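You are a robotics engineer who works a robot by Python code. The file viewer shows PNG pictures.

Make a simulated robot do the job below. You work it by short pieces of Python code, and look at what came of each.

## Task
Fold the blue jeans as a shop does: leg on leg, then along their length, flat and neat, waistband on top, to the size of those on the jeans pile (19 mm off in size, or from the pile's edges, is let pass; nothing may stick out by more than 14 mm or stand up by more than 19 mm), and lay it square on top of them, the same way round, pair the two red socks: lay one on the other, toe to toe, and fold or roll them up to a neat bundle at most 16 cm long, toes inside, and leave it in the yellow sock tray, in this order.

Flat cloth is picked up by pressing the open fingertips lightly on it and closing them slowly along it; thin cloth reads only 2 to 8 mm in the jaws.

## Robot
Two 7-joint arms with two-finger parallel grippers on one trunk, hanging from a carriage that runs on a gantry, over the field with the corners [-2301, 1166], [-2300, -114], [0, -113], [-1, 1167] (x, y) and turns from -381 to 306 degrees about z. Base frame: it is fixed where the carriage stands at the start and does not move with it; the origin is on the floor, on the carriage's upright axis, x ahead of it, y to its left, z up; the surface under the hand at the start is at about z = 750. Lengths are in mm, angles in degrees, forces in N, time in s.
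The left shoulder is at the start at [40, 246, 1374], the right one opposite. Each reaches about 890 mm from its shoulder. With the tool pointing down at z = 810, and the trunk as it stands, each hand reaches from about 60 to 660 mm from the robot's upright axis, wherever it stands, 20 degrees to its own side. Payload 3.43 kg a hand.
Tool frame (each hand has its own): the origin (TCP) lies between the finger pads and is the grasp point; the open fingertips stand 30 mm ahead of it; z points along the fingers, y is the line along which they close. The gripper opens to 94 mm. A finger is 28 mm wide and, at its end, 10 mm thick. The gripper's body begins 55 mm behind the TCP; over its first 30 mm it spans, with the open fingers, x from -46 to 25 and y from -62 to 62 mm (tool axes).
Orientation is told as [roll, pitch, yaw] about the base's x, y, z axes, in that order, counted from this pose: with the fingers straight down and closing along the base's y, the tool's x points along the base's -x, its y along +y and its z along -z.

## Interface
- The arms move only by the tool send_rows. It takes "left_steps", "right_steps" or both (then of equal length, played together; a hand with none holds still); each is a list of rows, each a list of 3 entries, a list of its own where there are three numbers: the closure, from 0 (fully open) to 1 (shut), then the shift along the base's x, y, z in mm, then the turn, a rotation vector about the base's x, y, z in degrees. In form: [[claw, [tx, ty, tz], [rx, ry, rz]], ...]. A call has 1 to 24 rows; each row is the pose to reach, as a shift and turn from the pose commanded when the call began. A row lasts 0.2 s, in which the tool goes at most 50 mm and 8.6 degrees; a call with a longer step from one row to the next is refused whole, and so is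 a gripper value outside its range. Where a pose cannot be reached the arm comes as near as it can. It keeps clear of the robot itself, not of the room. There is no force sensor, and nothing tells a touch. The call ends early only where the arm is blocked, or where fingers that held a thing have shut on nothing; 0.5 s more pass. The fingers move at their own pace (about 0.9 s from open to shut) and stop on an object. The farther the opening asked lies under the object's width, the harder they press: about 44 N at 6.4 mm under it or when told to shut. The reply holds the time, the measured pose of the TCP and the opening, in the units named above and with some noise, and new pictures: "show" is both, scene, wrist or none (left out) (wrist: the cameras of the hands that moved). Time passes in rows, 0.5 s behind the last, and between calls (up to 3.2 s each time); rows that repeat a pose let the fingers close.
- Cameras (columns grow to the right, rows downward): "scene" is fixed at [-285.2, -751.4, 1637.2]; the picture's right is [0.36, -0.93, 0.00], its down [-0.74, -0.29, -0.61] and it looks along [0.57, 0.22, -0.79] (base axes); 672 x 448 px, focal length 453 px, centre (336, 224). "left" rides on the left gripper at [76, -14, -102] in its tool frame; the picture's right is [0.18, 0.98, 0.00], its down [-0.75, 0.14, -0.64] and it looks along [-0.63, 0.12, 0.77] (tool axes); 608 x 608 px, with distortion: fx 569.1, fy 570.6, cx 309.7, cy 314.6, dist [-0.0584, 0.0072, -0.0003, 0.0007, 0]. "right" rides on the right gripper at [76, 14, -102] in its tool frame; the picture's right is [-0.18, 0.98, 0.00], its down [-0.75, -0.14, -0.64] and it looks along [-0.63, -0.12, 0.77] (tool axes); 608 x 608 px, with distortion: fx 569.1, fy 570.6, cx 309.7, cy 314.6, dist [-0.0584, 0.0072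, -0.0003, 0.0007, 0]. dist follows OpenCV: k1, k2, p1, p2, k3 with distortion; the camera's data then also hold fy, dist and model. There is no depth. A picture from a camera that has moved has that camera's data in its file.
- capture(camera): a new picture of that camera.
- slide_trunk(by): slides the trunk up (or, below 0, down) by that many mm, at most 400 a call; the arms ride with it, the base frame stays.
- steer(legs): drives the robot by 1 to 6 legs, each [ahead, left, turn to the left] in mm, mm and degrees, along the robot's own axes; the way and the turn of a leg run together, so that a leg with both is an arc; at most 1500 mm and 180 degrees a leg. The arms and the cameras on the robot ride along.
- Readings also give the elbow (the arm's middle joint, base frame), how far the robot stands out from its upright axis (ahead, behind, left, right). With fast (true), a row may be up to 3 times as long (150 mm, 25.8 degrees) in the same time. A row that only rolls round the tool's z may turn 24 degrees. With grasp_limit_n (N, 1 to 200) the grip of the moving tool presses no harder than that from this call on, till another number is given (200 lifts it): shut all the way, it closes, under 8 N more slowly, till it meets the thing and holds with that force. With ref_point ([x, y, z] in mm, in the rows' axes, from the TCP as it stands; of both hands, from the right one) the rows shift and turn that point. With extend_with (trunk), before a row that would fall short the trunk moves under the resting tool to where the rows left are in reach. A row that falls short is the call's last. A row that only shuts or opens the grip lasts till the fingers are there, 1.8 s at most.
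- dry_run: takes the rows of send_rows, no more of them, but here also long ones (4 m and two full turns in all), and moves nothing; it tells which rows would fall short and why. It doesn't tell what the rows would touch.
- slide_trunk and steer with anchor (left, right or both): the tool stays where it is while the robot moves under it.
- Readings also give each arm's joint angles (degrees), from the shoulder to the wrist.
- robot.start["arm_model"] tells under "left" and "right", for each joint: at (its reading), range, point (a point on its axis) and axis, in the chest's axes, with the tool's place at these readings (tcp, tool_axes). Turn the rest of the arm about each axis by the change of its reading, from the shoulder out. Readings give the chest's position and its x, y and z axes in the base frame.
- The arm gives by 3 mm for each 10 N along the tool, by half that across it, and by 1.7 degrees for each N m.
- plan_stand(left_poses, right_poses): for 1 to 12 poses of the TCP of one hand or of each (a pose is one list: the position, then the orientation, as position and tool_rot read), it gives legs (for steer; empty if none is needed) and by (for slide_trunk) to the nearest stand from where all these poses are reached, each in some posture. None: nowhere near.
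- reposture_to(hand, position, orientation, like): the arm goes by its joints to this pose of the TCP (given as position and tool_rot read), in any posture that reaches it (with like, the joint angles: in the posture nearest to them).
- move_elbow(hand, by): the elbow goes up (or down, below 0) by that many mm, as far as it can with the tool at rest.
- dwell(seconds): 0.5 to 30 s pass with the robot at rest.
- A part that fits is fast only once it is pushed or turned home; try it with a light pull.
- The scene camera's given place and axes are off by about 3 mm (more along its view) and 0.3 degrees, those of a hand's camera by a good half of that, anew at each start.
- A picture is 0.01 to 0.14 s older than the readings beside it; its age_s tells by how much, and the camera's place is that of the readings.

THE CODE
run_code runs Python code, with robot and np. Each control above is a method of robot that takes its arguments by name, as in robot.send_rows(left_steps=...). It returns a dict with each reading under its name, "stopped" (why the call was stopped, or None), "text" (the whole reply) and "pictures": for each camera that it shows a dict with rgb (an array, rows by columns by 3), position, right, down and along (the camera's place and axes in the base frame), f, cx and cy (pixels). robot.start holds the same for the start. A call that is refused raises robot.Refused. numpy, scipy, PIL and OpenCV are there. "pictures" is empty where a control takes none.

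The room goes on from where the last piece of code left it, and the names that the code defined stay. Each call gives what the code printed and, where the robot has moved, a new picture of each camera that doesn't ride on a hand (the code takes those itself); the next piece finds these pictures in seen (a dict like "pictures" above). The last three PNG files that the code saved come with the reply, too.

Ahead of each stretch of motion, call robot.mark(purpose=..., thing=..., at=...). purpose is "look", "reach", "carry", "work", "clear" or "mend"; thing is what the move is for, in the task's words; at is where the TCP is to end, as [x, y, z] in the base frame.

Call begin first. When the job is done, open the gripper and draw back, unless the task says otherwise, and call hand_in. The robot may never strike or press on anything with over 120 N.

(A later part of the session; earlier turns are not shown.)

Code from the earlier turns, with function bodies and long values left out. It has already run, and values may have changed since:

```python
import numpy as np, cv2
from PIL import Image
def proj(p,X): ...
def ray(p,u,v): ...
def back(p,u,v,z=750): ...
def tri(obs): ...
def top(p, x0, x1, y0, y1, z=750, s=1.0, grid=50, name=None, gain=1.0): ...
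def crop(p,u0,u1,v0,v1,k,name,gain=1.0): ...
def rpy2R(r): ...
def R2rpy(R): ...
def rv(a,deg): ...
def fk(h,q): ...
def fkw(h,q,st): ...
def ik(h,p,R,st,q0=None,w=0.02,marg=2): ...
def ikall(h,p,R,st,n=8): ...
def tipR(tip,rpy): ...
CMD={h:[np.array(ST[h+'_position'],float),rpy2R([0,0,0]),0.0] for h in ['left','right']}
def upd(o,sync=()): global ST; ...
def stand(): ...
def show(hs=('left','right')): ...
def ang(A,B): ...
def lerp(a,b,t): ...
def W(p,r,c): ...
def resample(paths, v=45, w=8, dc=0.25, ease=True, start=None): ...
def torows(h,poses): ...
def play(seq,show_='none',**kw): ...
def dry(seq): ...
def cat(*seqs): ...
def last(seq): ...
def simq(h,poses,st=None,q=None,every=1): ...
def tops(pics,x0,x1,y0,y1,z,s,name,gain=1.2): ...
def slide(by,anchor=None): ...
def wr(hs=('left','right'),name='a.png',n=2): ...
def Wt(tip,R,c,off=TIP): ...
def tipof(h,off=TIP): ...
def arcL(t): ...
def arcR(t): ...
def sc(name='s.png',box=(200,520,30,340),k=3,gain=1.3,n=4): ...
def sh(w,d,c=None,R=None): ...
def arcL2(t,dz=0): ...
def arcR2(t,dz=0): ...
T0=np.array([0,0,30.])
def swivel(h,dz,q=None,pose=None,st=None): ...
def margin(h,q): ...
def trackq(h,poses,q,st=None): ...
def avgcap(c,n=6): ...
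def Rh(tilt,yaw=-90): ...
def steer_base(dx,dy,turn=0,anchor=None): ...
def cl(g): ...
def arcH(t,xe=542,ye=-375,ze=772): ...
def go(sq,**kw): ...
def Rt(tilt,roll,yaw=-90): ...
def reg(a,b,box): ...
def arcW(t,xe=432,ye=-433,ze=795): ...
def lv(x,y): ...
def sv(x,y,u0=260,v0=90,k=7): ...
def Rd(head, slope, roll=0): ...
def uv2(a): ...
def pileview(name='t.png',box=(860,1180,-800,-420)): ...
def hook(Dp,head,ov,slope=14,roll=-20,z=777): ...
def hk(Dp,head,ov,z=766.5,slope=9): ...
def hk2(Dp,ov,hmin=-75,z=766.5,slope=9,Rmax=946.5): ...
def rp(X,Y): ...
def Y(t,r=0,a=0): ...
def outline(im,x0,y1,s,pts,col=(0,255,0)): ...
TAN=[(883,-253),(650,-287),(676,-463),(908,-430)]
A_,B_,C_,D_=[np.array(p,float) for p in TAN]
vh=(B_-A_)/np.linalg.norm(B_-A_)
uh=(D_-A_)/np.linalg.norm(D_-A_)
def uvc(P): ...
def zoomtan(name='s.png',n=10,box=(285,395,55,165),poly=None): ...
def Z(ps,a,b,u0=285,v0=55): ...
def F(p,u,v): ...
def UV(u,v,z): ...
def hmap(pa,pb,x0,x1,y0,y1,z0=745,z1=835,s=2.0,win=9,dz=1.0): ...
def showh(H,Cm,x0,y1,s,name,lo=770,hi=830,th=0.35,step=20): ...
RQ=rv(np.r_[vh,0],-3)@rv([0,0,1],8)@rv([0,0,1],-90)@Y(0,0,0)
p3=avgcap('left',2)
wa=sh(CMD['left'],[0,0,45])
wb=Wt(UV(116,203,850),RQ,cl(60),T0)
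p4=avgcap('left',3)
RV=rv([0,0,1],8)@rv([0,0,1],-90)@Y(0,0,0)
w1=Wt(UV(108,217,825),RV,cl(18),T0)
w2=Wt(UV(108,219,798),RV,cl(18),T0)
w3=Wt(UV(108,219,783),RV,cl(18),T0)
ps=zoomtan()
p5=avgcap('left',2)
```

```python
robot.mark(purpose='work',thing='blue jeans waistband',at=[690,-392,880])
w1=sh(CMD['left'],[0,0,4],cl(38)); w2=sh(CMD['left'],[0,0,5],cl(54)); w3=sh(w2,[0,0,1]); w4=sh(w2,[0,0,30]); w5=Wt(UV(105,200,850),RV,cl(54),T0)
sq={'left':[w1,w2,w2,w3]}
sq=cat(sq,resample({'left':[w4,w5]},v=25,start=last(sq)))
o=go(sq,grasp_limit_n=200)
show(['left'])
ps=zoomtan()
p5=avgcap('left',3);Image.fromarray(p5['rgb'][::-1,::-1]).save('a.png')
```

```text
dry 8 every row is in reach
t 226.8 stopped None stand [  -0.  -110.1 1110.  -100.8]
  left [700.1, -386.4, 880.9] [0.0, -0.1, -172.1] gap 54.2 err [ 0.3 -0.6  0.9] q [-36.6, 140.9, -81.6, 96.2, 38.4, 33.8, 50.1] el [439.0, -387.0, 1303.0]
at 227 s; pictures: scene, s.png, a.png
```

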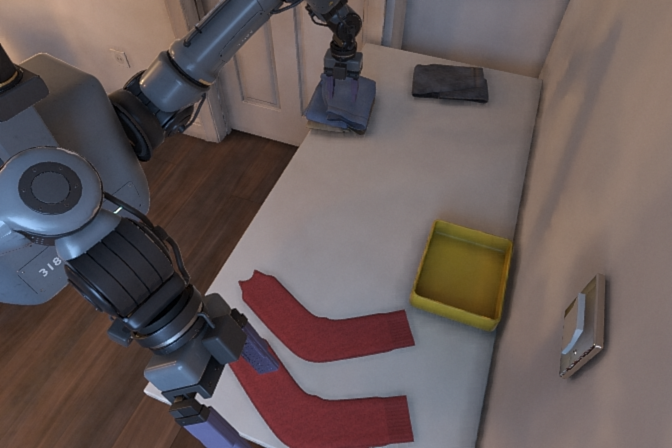

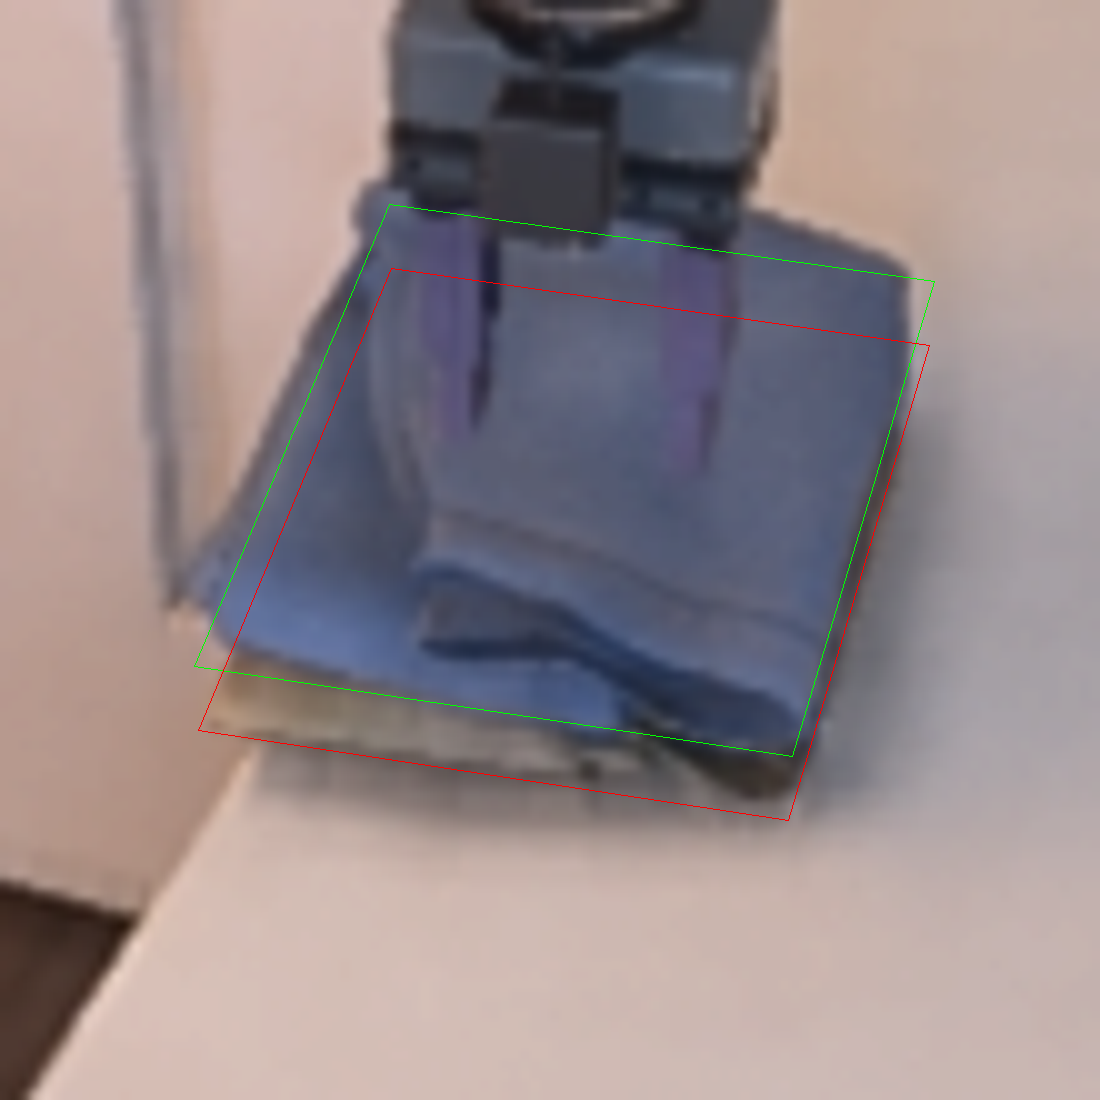

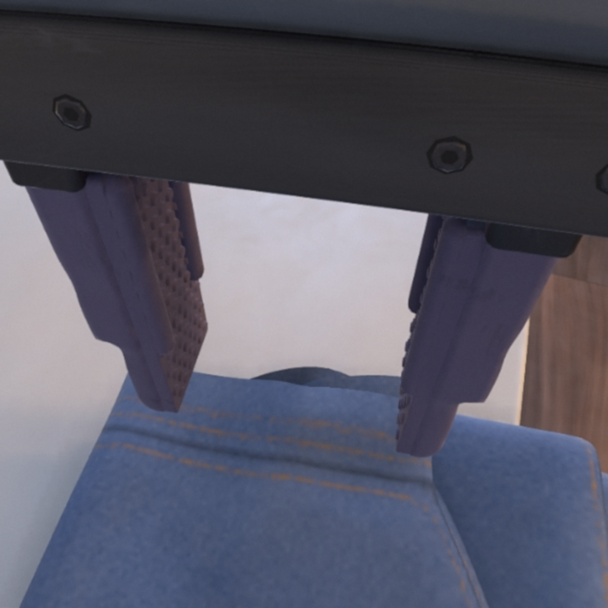

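```python
robot.mark(purpose='reach',thing='blue jeans waist fold',at=[810,-350,950])
o=go(resample({'left':[Wt(UV(88,125,935),RV,0,T0)]},v=40))
pa=avgcap('left',4)
o=go(resample({'left':[Wt(UV(80,75,935),RV,0,T0)]},v=40))
pb=avgcap('left',4)
Image.fromarray(np.hstack([pa['rgb'][::-1,::-1],pb['rgb'][::-1,::-1]])).save('a.png')
H,Cm=hmap(pa,pb,630,920,-480,-240,win=9);showh(H,Cm,630,-240,2.0,'h.png',th=0.3)
ps=zoomtan()
```

```text
dry 4 every row is in reach
dry 2 every row is in reach
at 229 s; pictures: scene, a.png, h.png, s.png
```

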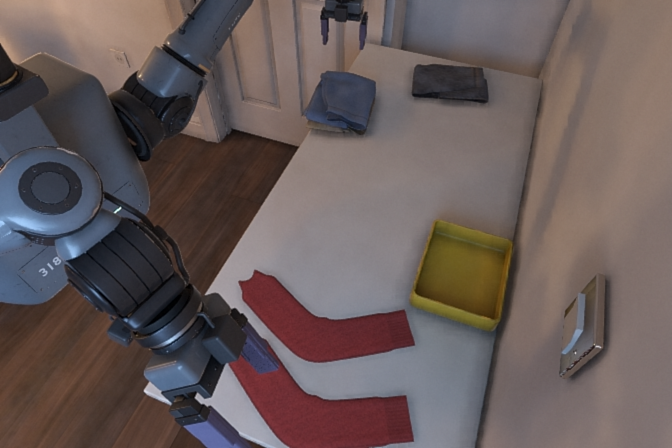

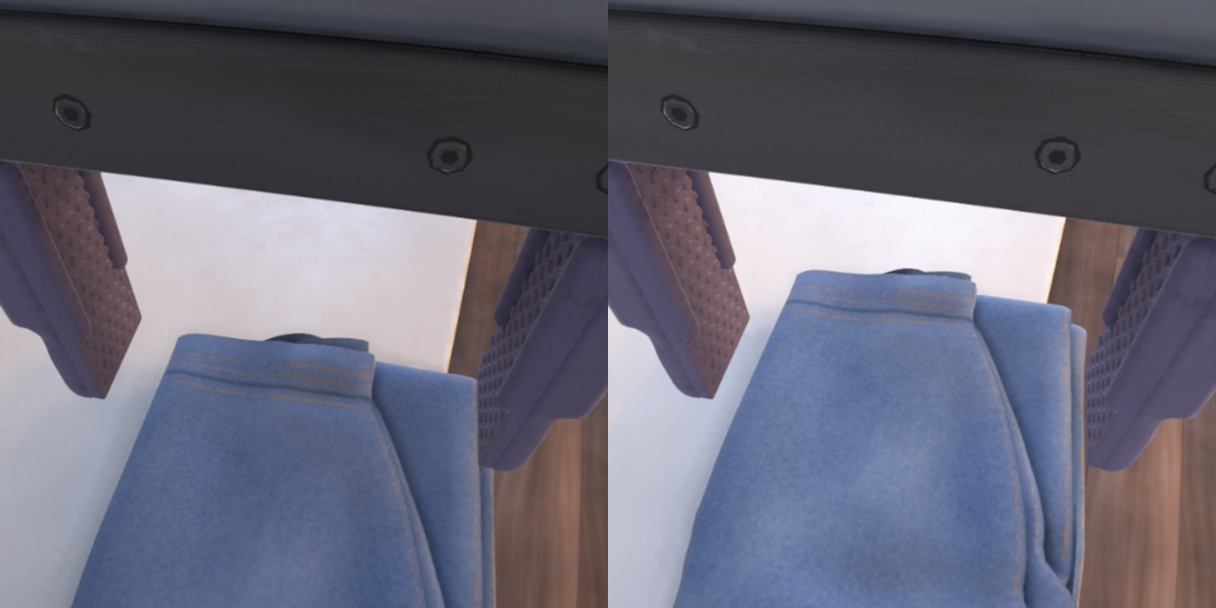

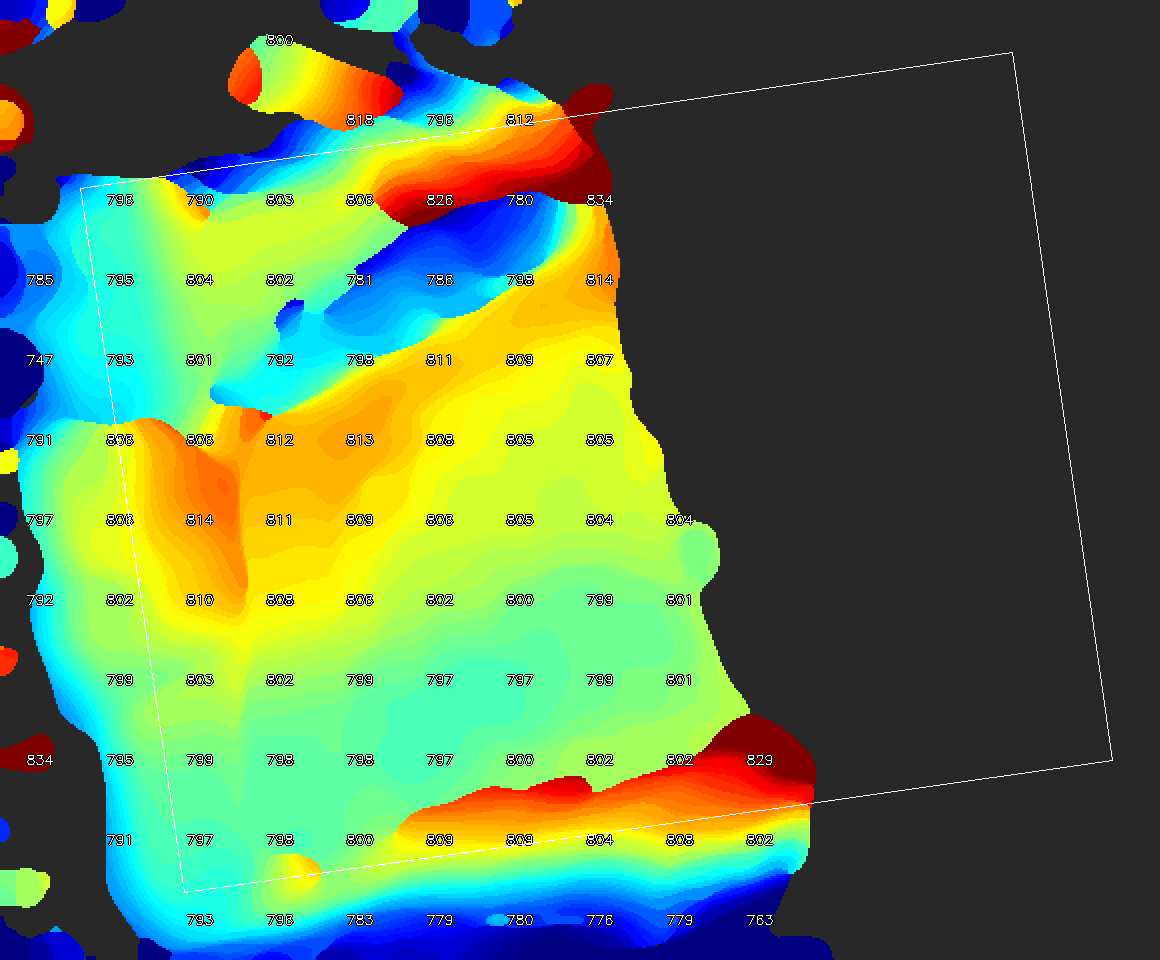

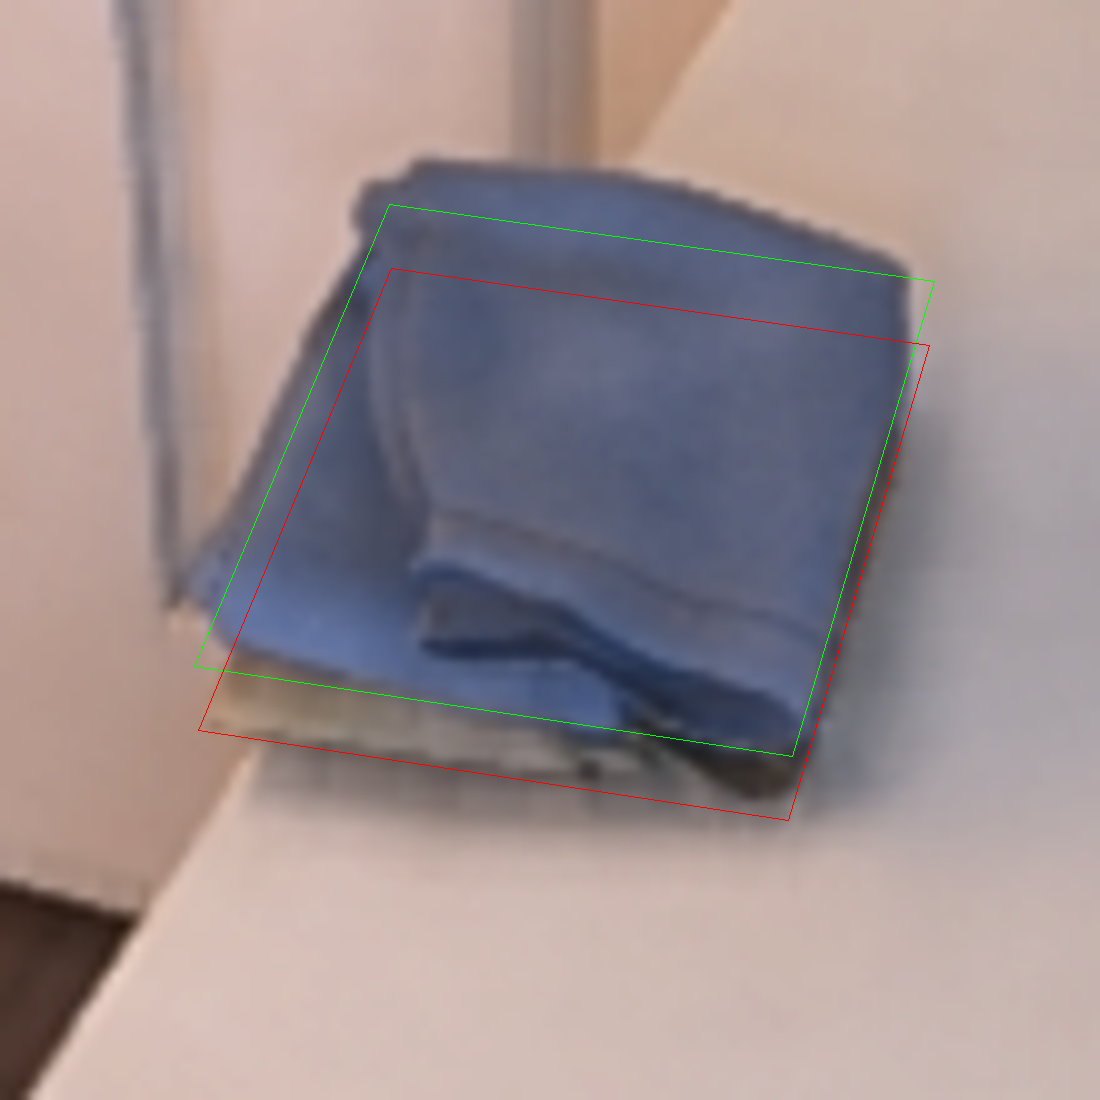

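```python
robot.mark(purpose='reach',thing='blue jeans waist fold',at=[880,-368,890])
RV2=rv([0,0,1],8)@rv([0,1,0],-3)@rv([0,0,1],-90)@Y(0,0,0)
o=go(resample({'left':[Wt(UV(112,16,865),RV2,0,T0)]},v=35))
pc=avgcap('left',4)
Image.fromarray(pc['rgb'][::-1,::-1]).save('a.png')
ims=[outline(top(pc,780,930,-470,-230,z=z,s=3,gain=1.2),780,-230,3,TAN) for z in (775,790,805)]
Image.fromarray(np.hstack(ims)).save('t.png')
for a,b in ((415,160),(600,170),(750,210),(900,262),(365,185)):
    print([(z,uvc(back(*Z(ps,a,b),z)).tolist()) for z in (790,800,810)])
```

```text
dry 4 every row is in reach
[(790, [8.0, -4.0]), (800, [12.0, 11.0]), (810, [16.0, 25.0])]
[(790, [67.0, -12.0]), (800, [70.0, 3.0]), (810, [73.0, 18.0])]
[(790, [118.0, -1.0]), (800, [121.0, 13.0]), (810, [123.0, 28.0])]
[(790, [169.0, 15.0]), (800, [171.0, 30.0]), (810, [173.0, 44.0])]
[(790, [-4.0, 13.0]), (800, [-0.0, 27.0]), (810, [4.0, 42.0])]
at 230 s; pictures: scene, a.png, t.png
```

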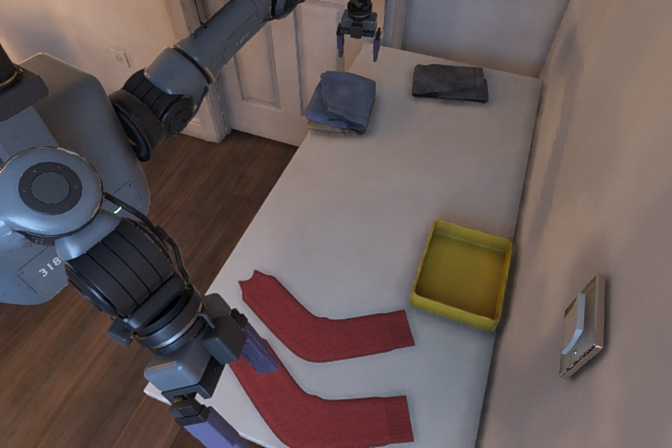

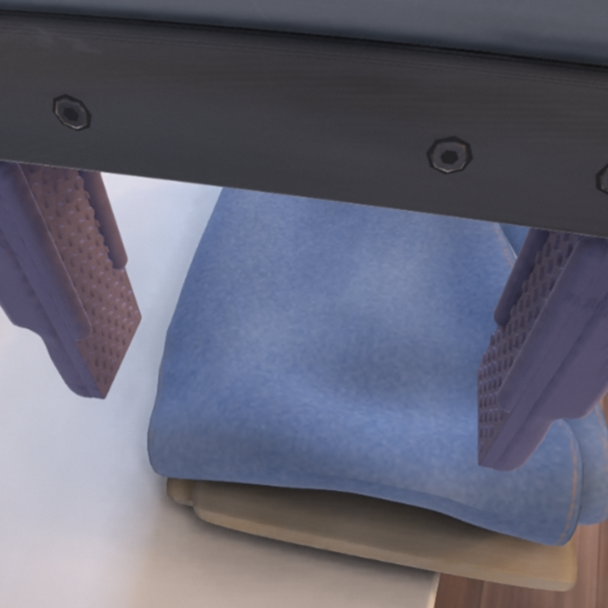

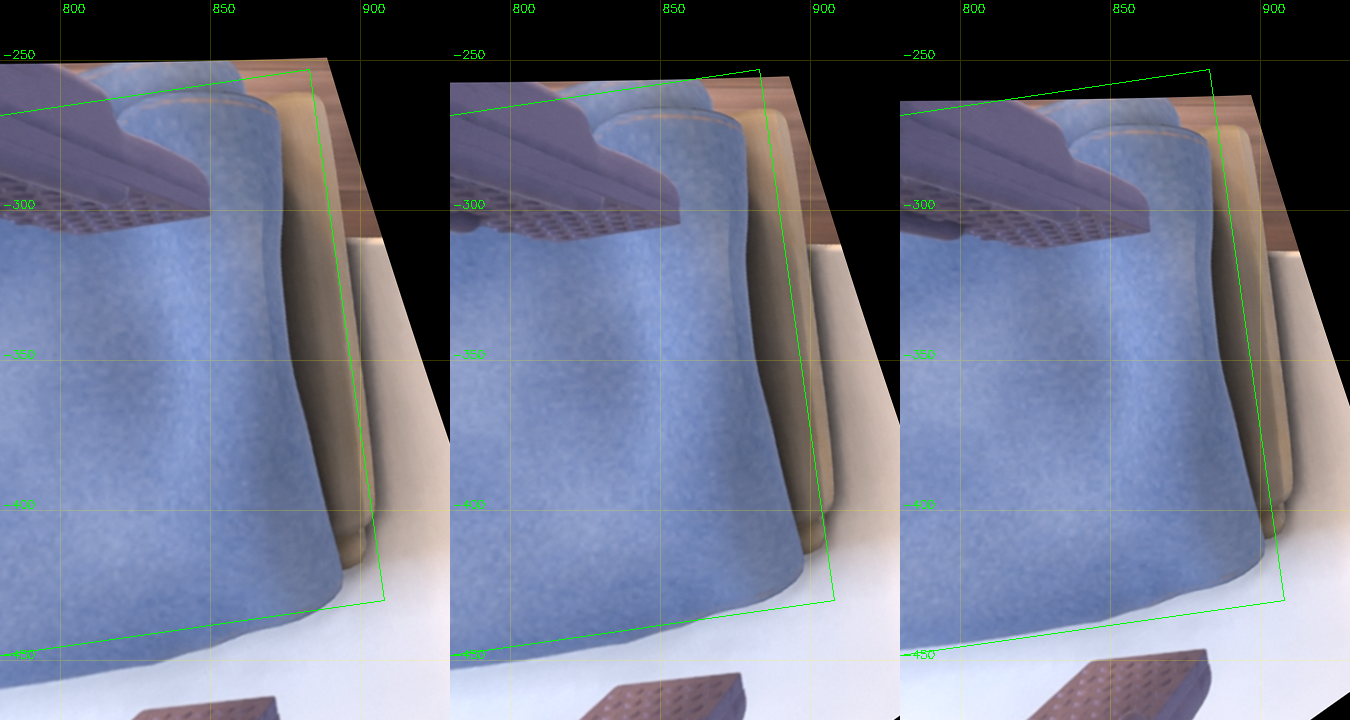

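```python
def presses(spots,R,c,zup=824):
    wps=[];vs=[]
    for u,v,z in spots:
        wps+= [Wt(UV(u,v,zup),R,c,T0),Wt(UV(u,v,z+12),R,c,T0),Wt(UV(u,v,z),R,c,T0),Wt(UV(u,v,z-0.5),R,c,T0),Wt(UV(u,v,zup-4),R,c,T0)]
        vs+=[35,20,8,0.4,25]
    return wps,vs
robot.mark(purpose='work',thing='blue jeans folds',at=[870,-385,812])
c=cl(60)
sq=resample({'left':[Wt(UV(98,21,835),RV,c,T0)]},v=12,dc=0.2)
wps,vs=presses([(95,22,782),(128,22,782)],RV,c)
sq=cat(sq,resample({'left':wps+[Wt(UV(130,40,850),RV,c,T0)]},v=vs+[25],start=last(sq)))
o=go(sq)
show(['left'])
pd=avgcap('left',3);Image.fromarray(pd['rgb'][::-1,::-1]).save('a.png')
ps=zoomtan()
```

```text
dry 20 every row is in reach
t 234.4 stopped None stand [ 1.0000e-01 -1.1000e+02  1.1081e+03 -1.0080e+02]
  left [861.9, -387.3, 880.0] [0.2, 0.3, -172.0] gap 59.8 err [0.3 0.2 0. ] q [-23.7, 112.5, -82.1, 46.9, 34.1, 59.7, 52.4] el [545.0, -300.0, 1199.0]
at 234 s; pictures: scene, a.png, s.png
```

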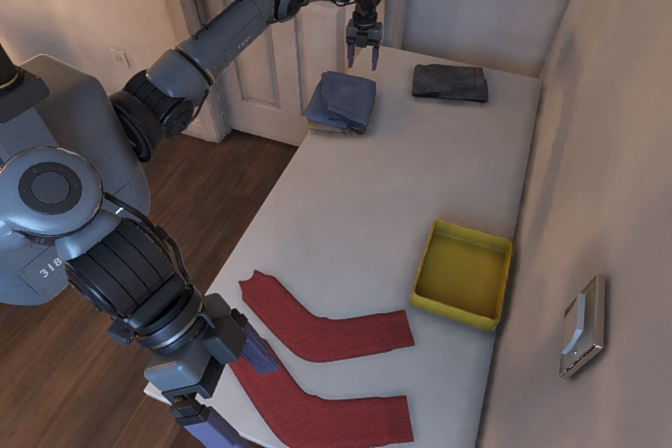

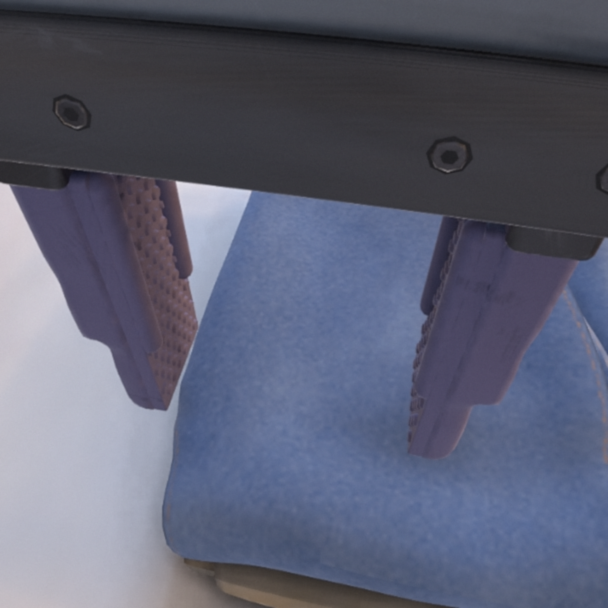

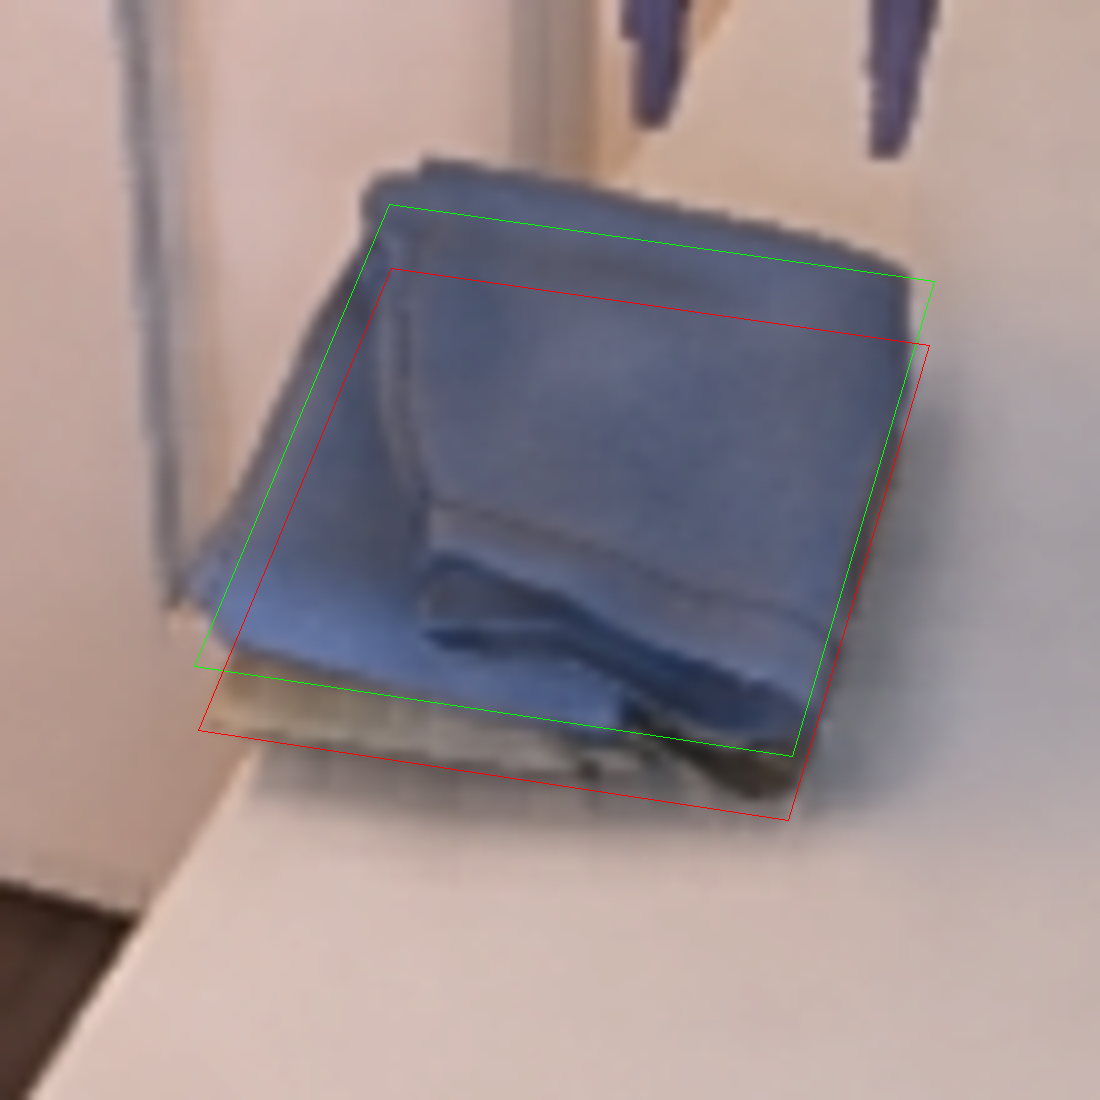

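```python
robot.mark(purpose='work',thing='blue jeans folds',at=[675,-350,815])
wps,vs=presses([(133,90,782),(133,160,782),(84,150,785),(70,219,784)],RV,c,zup=828)
o=go(resample({'left':wps+[Wt(UV(80,195,865),RV,c,T0)]},v=vs+[25]))
show(['left'])
pd=avgcap('left',3);Image.fromarray(pd['rgb'][::-1,::-1]).save('a.png')
ps=zoomtan()
```

```text
dry 35 every row is in reach
t 242.1 stopped None stand [-1.0000e-01 -1.1010e+02  1.1102e+03 -1.0080e+02]
  left [701.3, -360.1, 896.1] [0.1, 0.2, -172.0] gap 59.8 err [0.1 0.3 1.1] q [-36.4, 141.8, -86.8, 98.1, 42.6, 33.2, 48.7] el [436.0, -385.0, 1308.0]
at 242 s; pictures: scene, a.png, s.png
```

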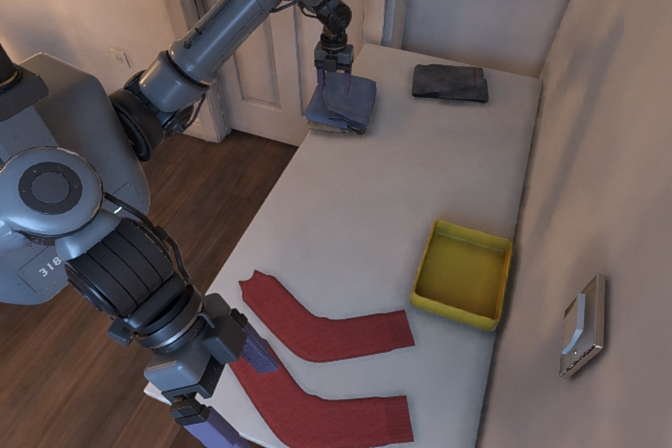

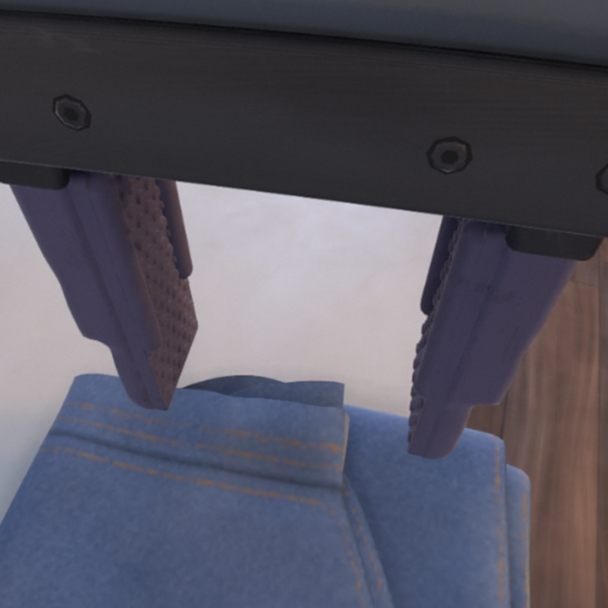

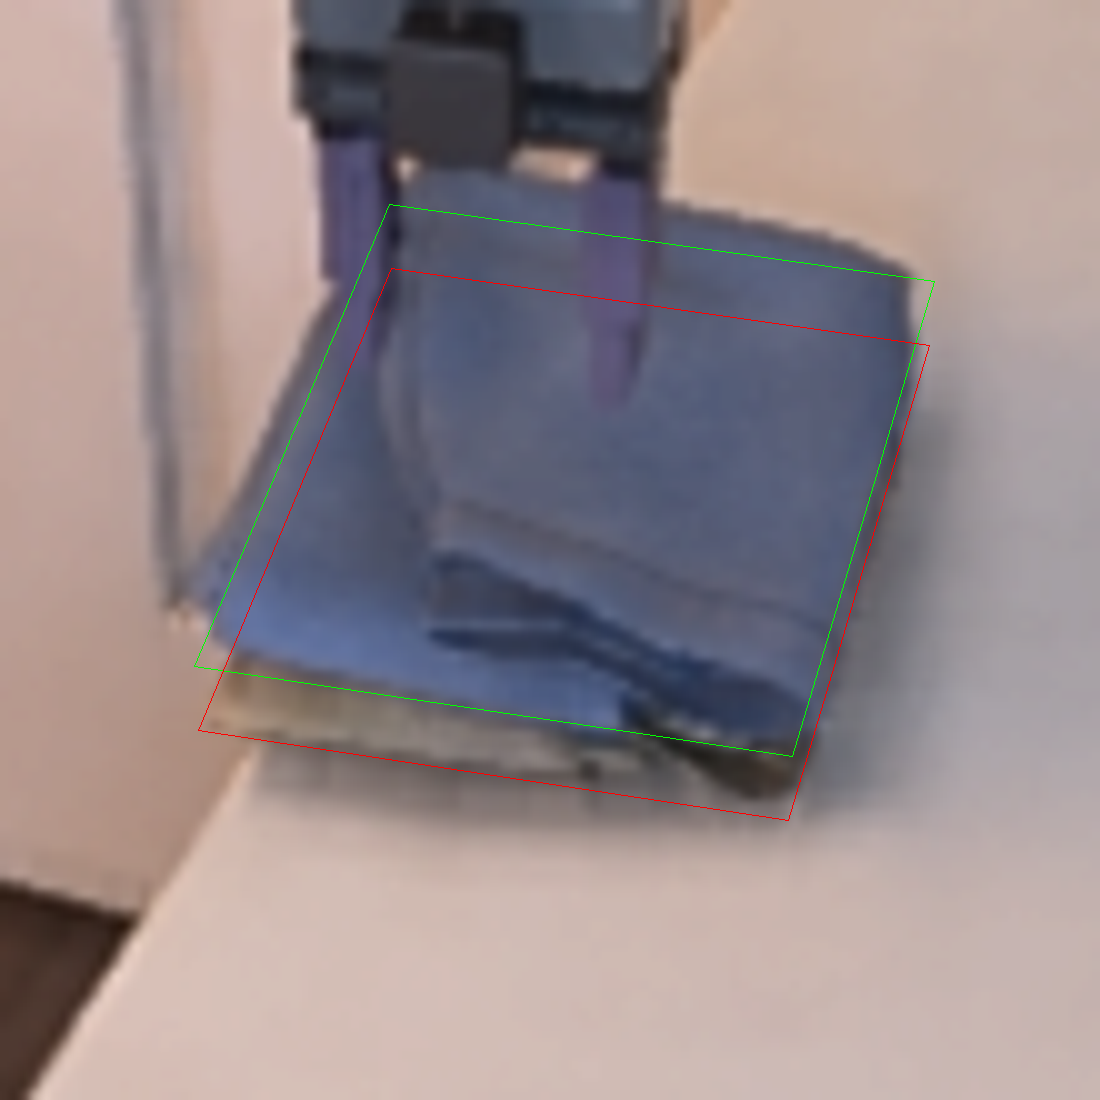

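```python
for nm,a,b in (('up',(432,556),(346,411)),('low',(430,634),(344,382)),('right',(812,715),(76,374))):
    X,e=tri([Z(ps,*a),F(pd,*b)]);print(nm,X.round(1),np.round(e,1),uvc(X))
print(uvc(back(*F(pd,528,480),783)),uvc(back(*F(pd,530,600),783)),uvc(back(*F(pd,505,445),790)))
st=list(stand()); s960=(st[0],st[1],960,st[3])
RC=Rd(-96.8,0,-90)
w=Wt((826,-299,768),RC,0,T0)
print(ik('left',w[0],w[1],s960,[123,132,-126,29,60,93,37]))
print(RC.round(2), w[0])
```

```text
up [ 676.5 -351.3  813.7] [0.7 0.7] [ 68. 219.]
low [ 658.1 -357.2  801.5] [1.4 1.4] [ 72. 238.]
right [ 682.  -467.5  787.3] [1.2 1.2] [184. 230.]
[ -6. 218.] [ -4. 174.] [  4. 227.]
(array([ 122.28833794,  132.08157137, -125.79718063,   29.65908908,
         61.07170655,   92.51626418,   37.71926761]), np.float64(0.0006146887612225046), np.float64(0.00018637387814494962), array([529.08337726, -83.01560266, 833.31734966]))
[[ 0.99 -0.   -0.12]
 [-0.12 -0.   -0.99]
 [ 0.    1.   -0.  ]] [ 829.55211905 -269.21103476  768.        ]
at 242 s; pictures: none, as the robot has not moved
```

```python
PA=np.array([902.,-546.]); pu=uv2(13)[:2]; pv=uv2(-77)[:2]
qc=[122,132,-126,30,61,92,38]
for cz in (900,930,960):
  s=(st[0],st[1],cz,st[3])
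  for vv in (64,85,100,115):
    for dh in (-14.8,0):
        tip=np.r_[PA+pu*(-4)+pv*vv,792]
        wps=[Wt(np.r_[A_+uh*35+vh*vv,769],Rd(-82+dh,0,-90),1,T0),Wt((835,-320,825),Rd(-82+dh+5,0,-90),1,T0),Wt((895,-450,835),Rd(-30+dh,0,-90),1,T0),Wt(tip+[0,0,30],Rd(13+dh,0,-90),1,T0),Wt(tip,Rd(13+dh,0,-90),1,T0)]
        sq=resample({'left':wps[1:]},start={'left':wps[0]})
        q0,e0,a0,_=ik('left',wps[0][0],wps[0][1],s,qc)
        w_,mm,ez,qs=trackq('left',sq['left'],q0,s)
        print(cz,vv,dh,'start',round(e0,1),round(a0,1),q0.round(),'worst',round(w_,1),round(mm),round(ez),qs[-1].round())
```

```text
900 64 -14.8 start 0.0 0.0 [ 111.  133. -121.   37.   68.   86.   48.] worst 0.0 11 828 [ 68.  92. -85.  65.  -9. -72.  26.]
900 64 0 start 0.0 0.0 [  86.  143. -128.   69.   57.   48.   26.] worst 0.0 3 877 [ 75.  78. -86.  46. -22. -80.  32.]
900 85 -14.8 start 0.0 0.0 [ 102.  136. -126.   47.   73.   74.   47.] worst 0.0 11 849 [ 67.  87. -83.  59.  -7. -70.  22.]
900 85 0 start 0.0 0.0 [  82.  145. -129.   76.   58.   44.   23.] worst 0.0 2 868 [ 75.  73. -86.  37. -15. -77.  25.]
900 100 -14.8 start 0.0 0.0 [  96.  139. -128.   56.   70.   68.   41.] worst 0.0 9 865 [ 69.  84. -84.  54.  -5. -69.  20.]
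900 100 0 start 0.0 0.0 [  78.  145. -131.   79.   61.   41.   23.] worst 0.0 2 860 [ 75.  67. -85.  27.  -9. -73.  20.]
900 115 -14.8 start 0.0 0.0 [  91.  141. -128.   64.   68.   64.   36.] worst 0.0 7 873 [ 70.  81. -85.  48.  -4. -67.  18.]
900 115 0 start 0.0 0.0 [  75.  145. -133.   83.   64.   38.   22.] worst 4.9 3 848 [ 74.  58. -82.  10.  -0. -65.  10.]
930 64 -14.8 start 0.0 0.0 [ 116.  133. -123.   34.   65.   89.   43.] worst 0.0 11 837 [ 75.  90. -96.  63. -11. -72.  31.]
930 64 0 start 0.0 0.0 [  90.  142. -132.   66.   59.   49.   25.] worst 0.0 5 899 [ 75.  75. -90.  41. -29. -77.  42.]
930 85 -14.8 start 0.0 0.0 [ 109.  135. -129.   43.   73.   78.   47.] worst 0.0 10 853 [ 71.  85. -92.  57. -10. -70.  30.]
930 85 0 start 0.0 0.0 [  86.  144. -132.   73.   57.   46.   21.] worst 0.0 3 888 [ 74.  69. -89.  31. -21. -74.  34.]
930 100 -14.8 start 0.0 0.0 [ 102.  138. -132.   52.   72.   70.   41.] worst 0.0 11 872 [ 72.  82. -92.  51.  -9. -68.  28.]
930 100 0 start 0.0 0.0 [  84.  145. -133.   78.   58.   43.   19.] worst 0.0 3 875 [ 72.  62. -87.  17. -12. -68.  25.]
930 115 -14.8 start 0.0 0.0 [  96.  140. -132.   60.   69.   65.   35.] worst 0.0 8 887 [ 72.  78. -92.  45.  -8. -65.  27.]
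930 115 0 start 0.0 0.0 [  81.  145. -135.   81.   61.   40.   19.] worst 10.2 3 864 [ 70.  58. -80.  10.  -0. -64.  13.]
960 64 -14.8 start 0.0 0.0 [ 122.  133. -126.   30.   62.   92.   38.] worst 0.0 11 848 [  79.   87. -106.   60.  -15.  -71.   40.]
960 64 0 start 0.0 0.0 [  95.  140. -136.   62.   60.   50.   24.] worst 0.0 6 917 [ 73.  71. -92.  35. -32. -74.  49.]
960 85 -14.8 start 0.0 0.0 [ 116.  135. -131.   38.   72.   83.   44.] worst 0.0 8 856 [  74.   82. -100.   53.  -14.  -68.   38.]
960 85 0 start 0.0 0.0 [  91.  143. -136.   70.   58.   47.   20.] worst 0.0 5 901 [ 70.  64. -90.  22. -22. -69.  39.]
960 100 -14.8 start 0.0 0.0 [ 109.  137. -135.   46.   74.   74.   42.] worst 0.0 11 874 [ 73.  79. -98.  48. -13. -66.  37.]
960 100 0 start 0.0 0.0 [  89.  144. -136.   75.   57.   45.   17.] worst 3.9 3 879 [ 66.  57. -78.  10.  -0. -65.  16.]
960 115 -14.8 start 0.0 0.0 [ 102.  139. -137.   55.   71.   67.   36.] worst 0.0 10 892 [ 72.  75. -97.  41. -13. -63.  36.]
960 115 0 start 0.0 0.0 [  86.  145. -137.   79.   59.   42.   15.] worst 16.7 3 881 [ 66.  57. -79.  10.  -0. -63.  16.]
at 242 s; pictures: none, as the robot has not moved
```

```python
RC=Rd(-96.8,0,-90); fd=uv2(-96.8)
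ctip=np.array([810.5,-299,769.]); print(uvc(ctip))
pre=ctip-fd*75+[0,0,16]
w1=Wt((735,-325,905),rv([1,0,0],-20)@RV,0,T0)
w2=Wt(pre+[0,0,150],RC,0,T0)
sq=resample({'left':[w1,w2]})
dry(sq)
simq('left',sq['left'],every=2)
```

```text
[35. 78.]
dry 13 every row is in reach
left 0 [ 708. -352.  902.] 0.0 0.0 [-33. 140. -90.  98.  45.  32.  47.] [ 445. -369. 1313.]
left 2 [ 733. -317.  931.] 0.0 0.0 [ -16.  135. -106.   94.   56.   30.   43.] [ 479. -297. 1324.]
left 4 [ 753. -291.  934.] 0.0 0.0 [   2.  129. -120.   87.   67.   29.   39.] [ 513. -225. 1303.]
left 6 [ 771. -265.  934.] 0.0 0.0 [  29.  126. -137.   76.   76.   31.   39.] [ 536. -143. 1258.]
left 8 [ 790. -240.  934.] 0.0 0.0 [  64.  131. -145.   61.   78.   47.   42.] [ 535.  -51. 1177.]
left 10 [ 809. -214.  935.] 0.0 0.0 [  99.  139. -130.   45.   67.   79.   41.] [ 514.  -10. 1053.]
left 12 [ 823. -195.  935.] 0.0 0.0 [ 115.  139. -115.   34.   50.   98.   30.] [512. -36. 996.]
at 242 s; pictures: scene
```

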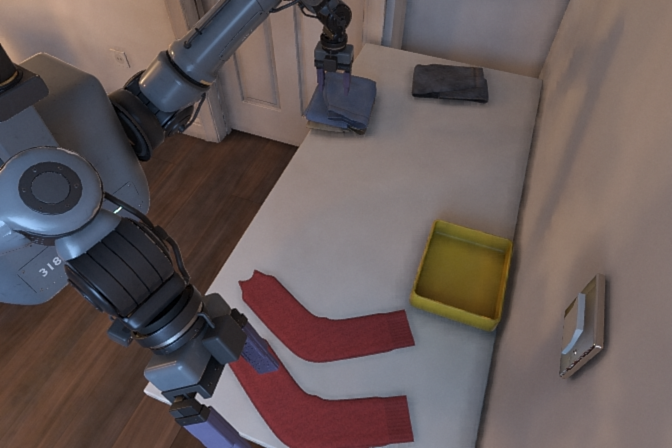

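```python
robot.mark(purpose='reach',thing='blue jeans on the tan jeans',at=[823,-195,785])
o=go(resample({'left':[w1,w2]},v=35,w=6))
show(['left'])
pe=avgcap('left',3)
o=slide(-150)
show()
pf=avgcap('left',4)
Image.fromarray(np.hstack([np.rot90(pe['rgb'],1),np.rot90(pf['rgb'],1)])).save('a.png')
```

```text
dry 17 every row is in reach
t 246.0 stopped None stand [-2.0000e-01 -1.1000e+02  1.1099e+03 -1.0080e+02]
  left [822.8, -194.5, 935.2] [90.3, 0.0, 173.5] gap 93.9 err [-0.1  0.2  0.2] q [114.9, 139.7, -115.5, 35.3, 49.3, 97.4, 29.2] el [511.0, -33.0, 997.0]
None None
t 248.4 stopped None stand [ 1.000e-01 -1.101e+02  9.602e+02 -1.008e+02]
  left [823.0, -194.9, 785.6] [90.2, 0.0, 173.5] gap 93.9 err [0. 0. 0.] q [115.3, 139.4, -115.5, 34.8, 50.3, 97.8, 30.3] el [511.0, -35.0, 846.0]
  right [-177.9, -601.0, 990.5] [-19.2, -29.5, -68.0] gap 93.9 err [0. 0. 0.] q [146.9, 19.4, -114.3, 106.4, -69.7, 15.3, 147.0] el [-369.0, -274.0, 1229.0]
at 248 s; pictures: scene, a.png
```

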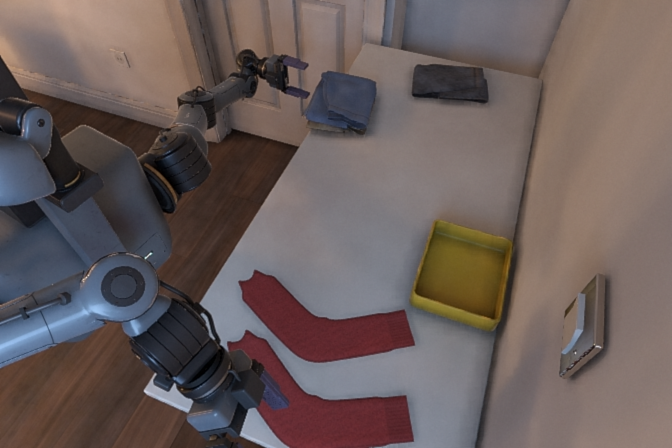

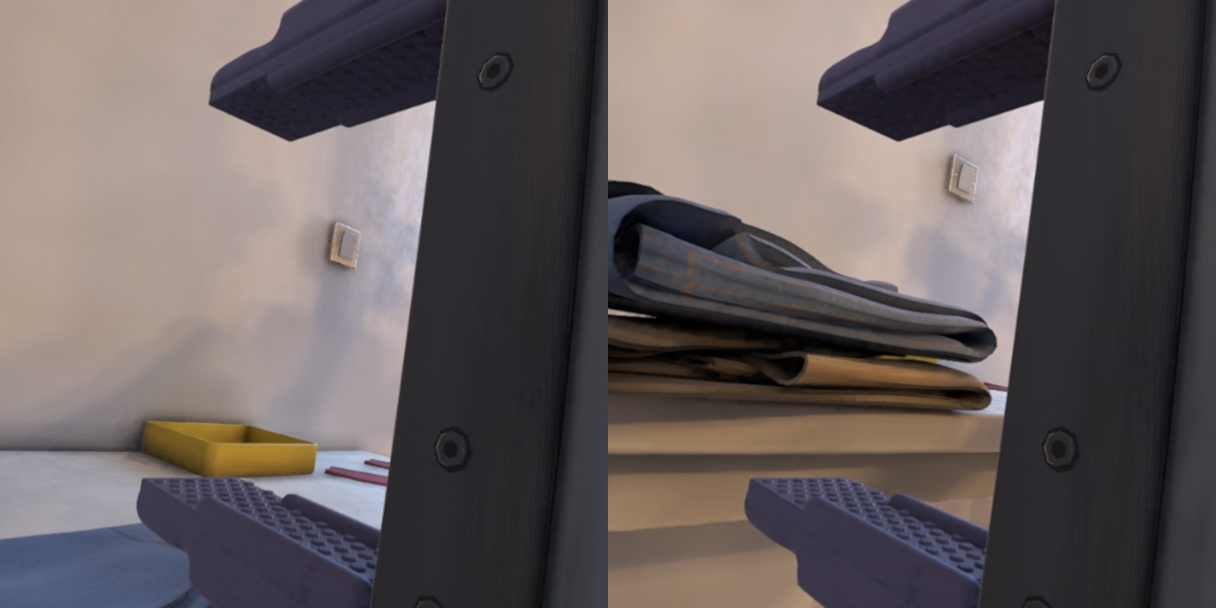

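```python
def side(p,O,dv,v0,v1,z0,z1,s=5,gain=1.6,grid=10):
    vs=v0+np.arange(int((v1-v0)*s))/s; zs=z1-np.arange(int((z1-z0)*s))/s
    V,Zz=np.meshgrid(vs,zs)
    P=np.stack([O[0]+dv[0]*V,O[1]+dv[1]*V,Zz],-1)
    uv=proj(p,P).astype(np.float32)
    im=cv2.remap(p['rgb'],uv[...,0],uv[...,1],cv2.INTER_CUBIC)
    im=np.clip(255*(im/255.)**0.75*gain/1.4,0,255).astype(np.uint8);o=im.copy()
    for z in range(int(np.ceil(z0/grid)*grid),int(z1),grid):
        r=int((z1-z)*s);cv2.line(o,(0,r),(im.shape[1],r),(255,255,0),1)
    for v in range(int(np.ceil(v0/20)*20),int(v1),20):
        c=int((v-v0)*s);cv2.line(o,(c,0),(c,im.shape[0]),(255,255,0),1)
    im=cv2.addWeighted(im,.85,o,.15,0)
    for z in range(int(np.ceil(z0/grid)*grid),int(z1),grid): cv2.putText(im,str(z),(2,int((z1-z)*s)-2),0,.4,(0,255,0),1)
    for v in range(int(np.ceil(v0/20)*20),int(v1),20): cv2.putText(im,str(v),(int((v-v0)*s)+2,12),0,.4,(0,255,0),1)
    return im
ims=[side(pf,A_+uh*u,vh,20,260,740,835) for u in (0,30,68)]
Image.fromarray(np.vstack(ims)).save('t.png')
im=np.rot90(pf['rgb'],1)[160:430,0:400]
Image.fromarray(np.clip(255*(im/255.)**0.6,0,255).astype(np.uint8)).resize((1600,1080),Image.BICUBIC).save('a.png')
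print(pf['position'])
```

```text
[ 910.5 -101.9  770.3]
at 248 s; pictures: t.png, a.png
```

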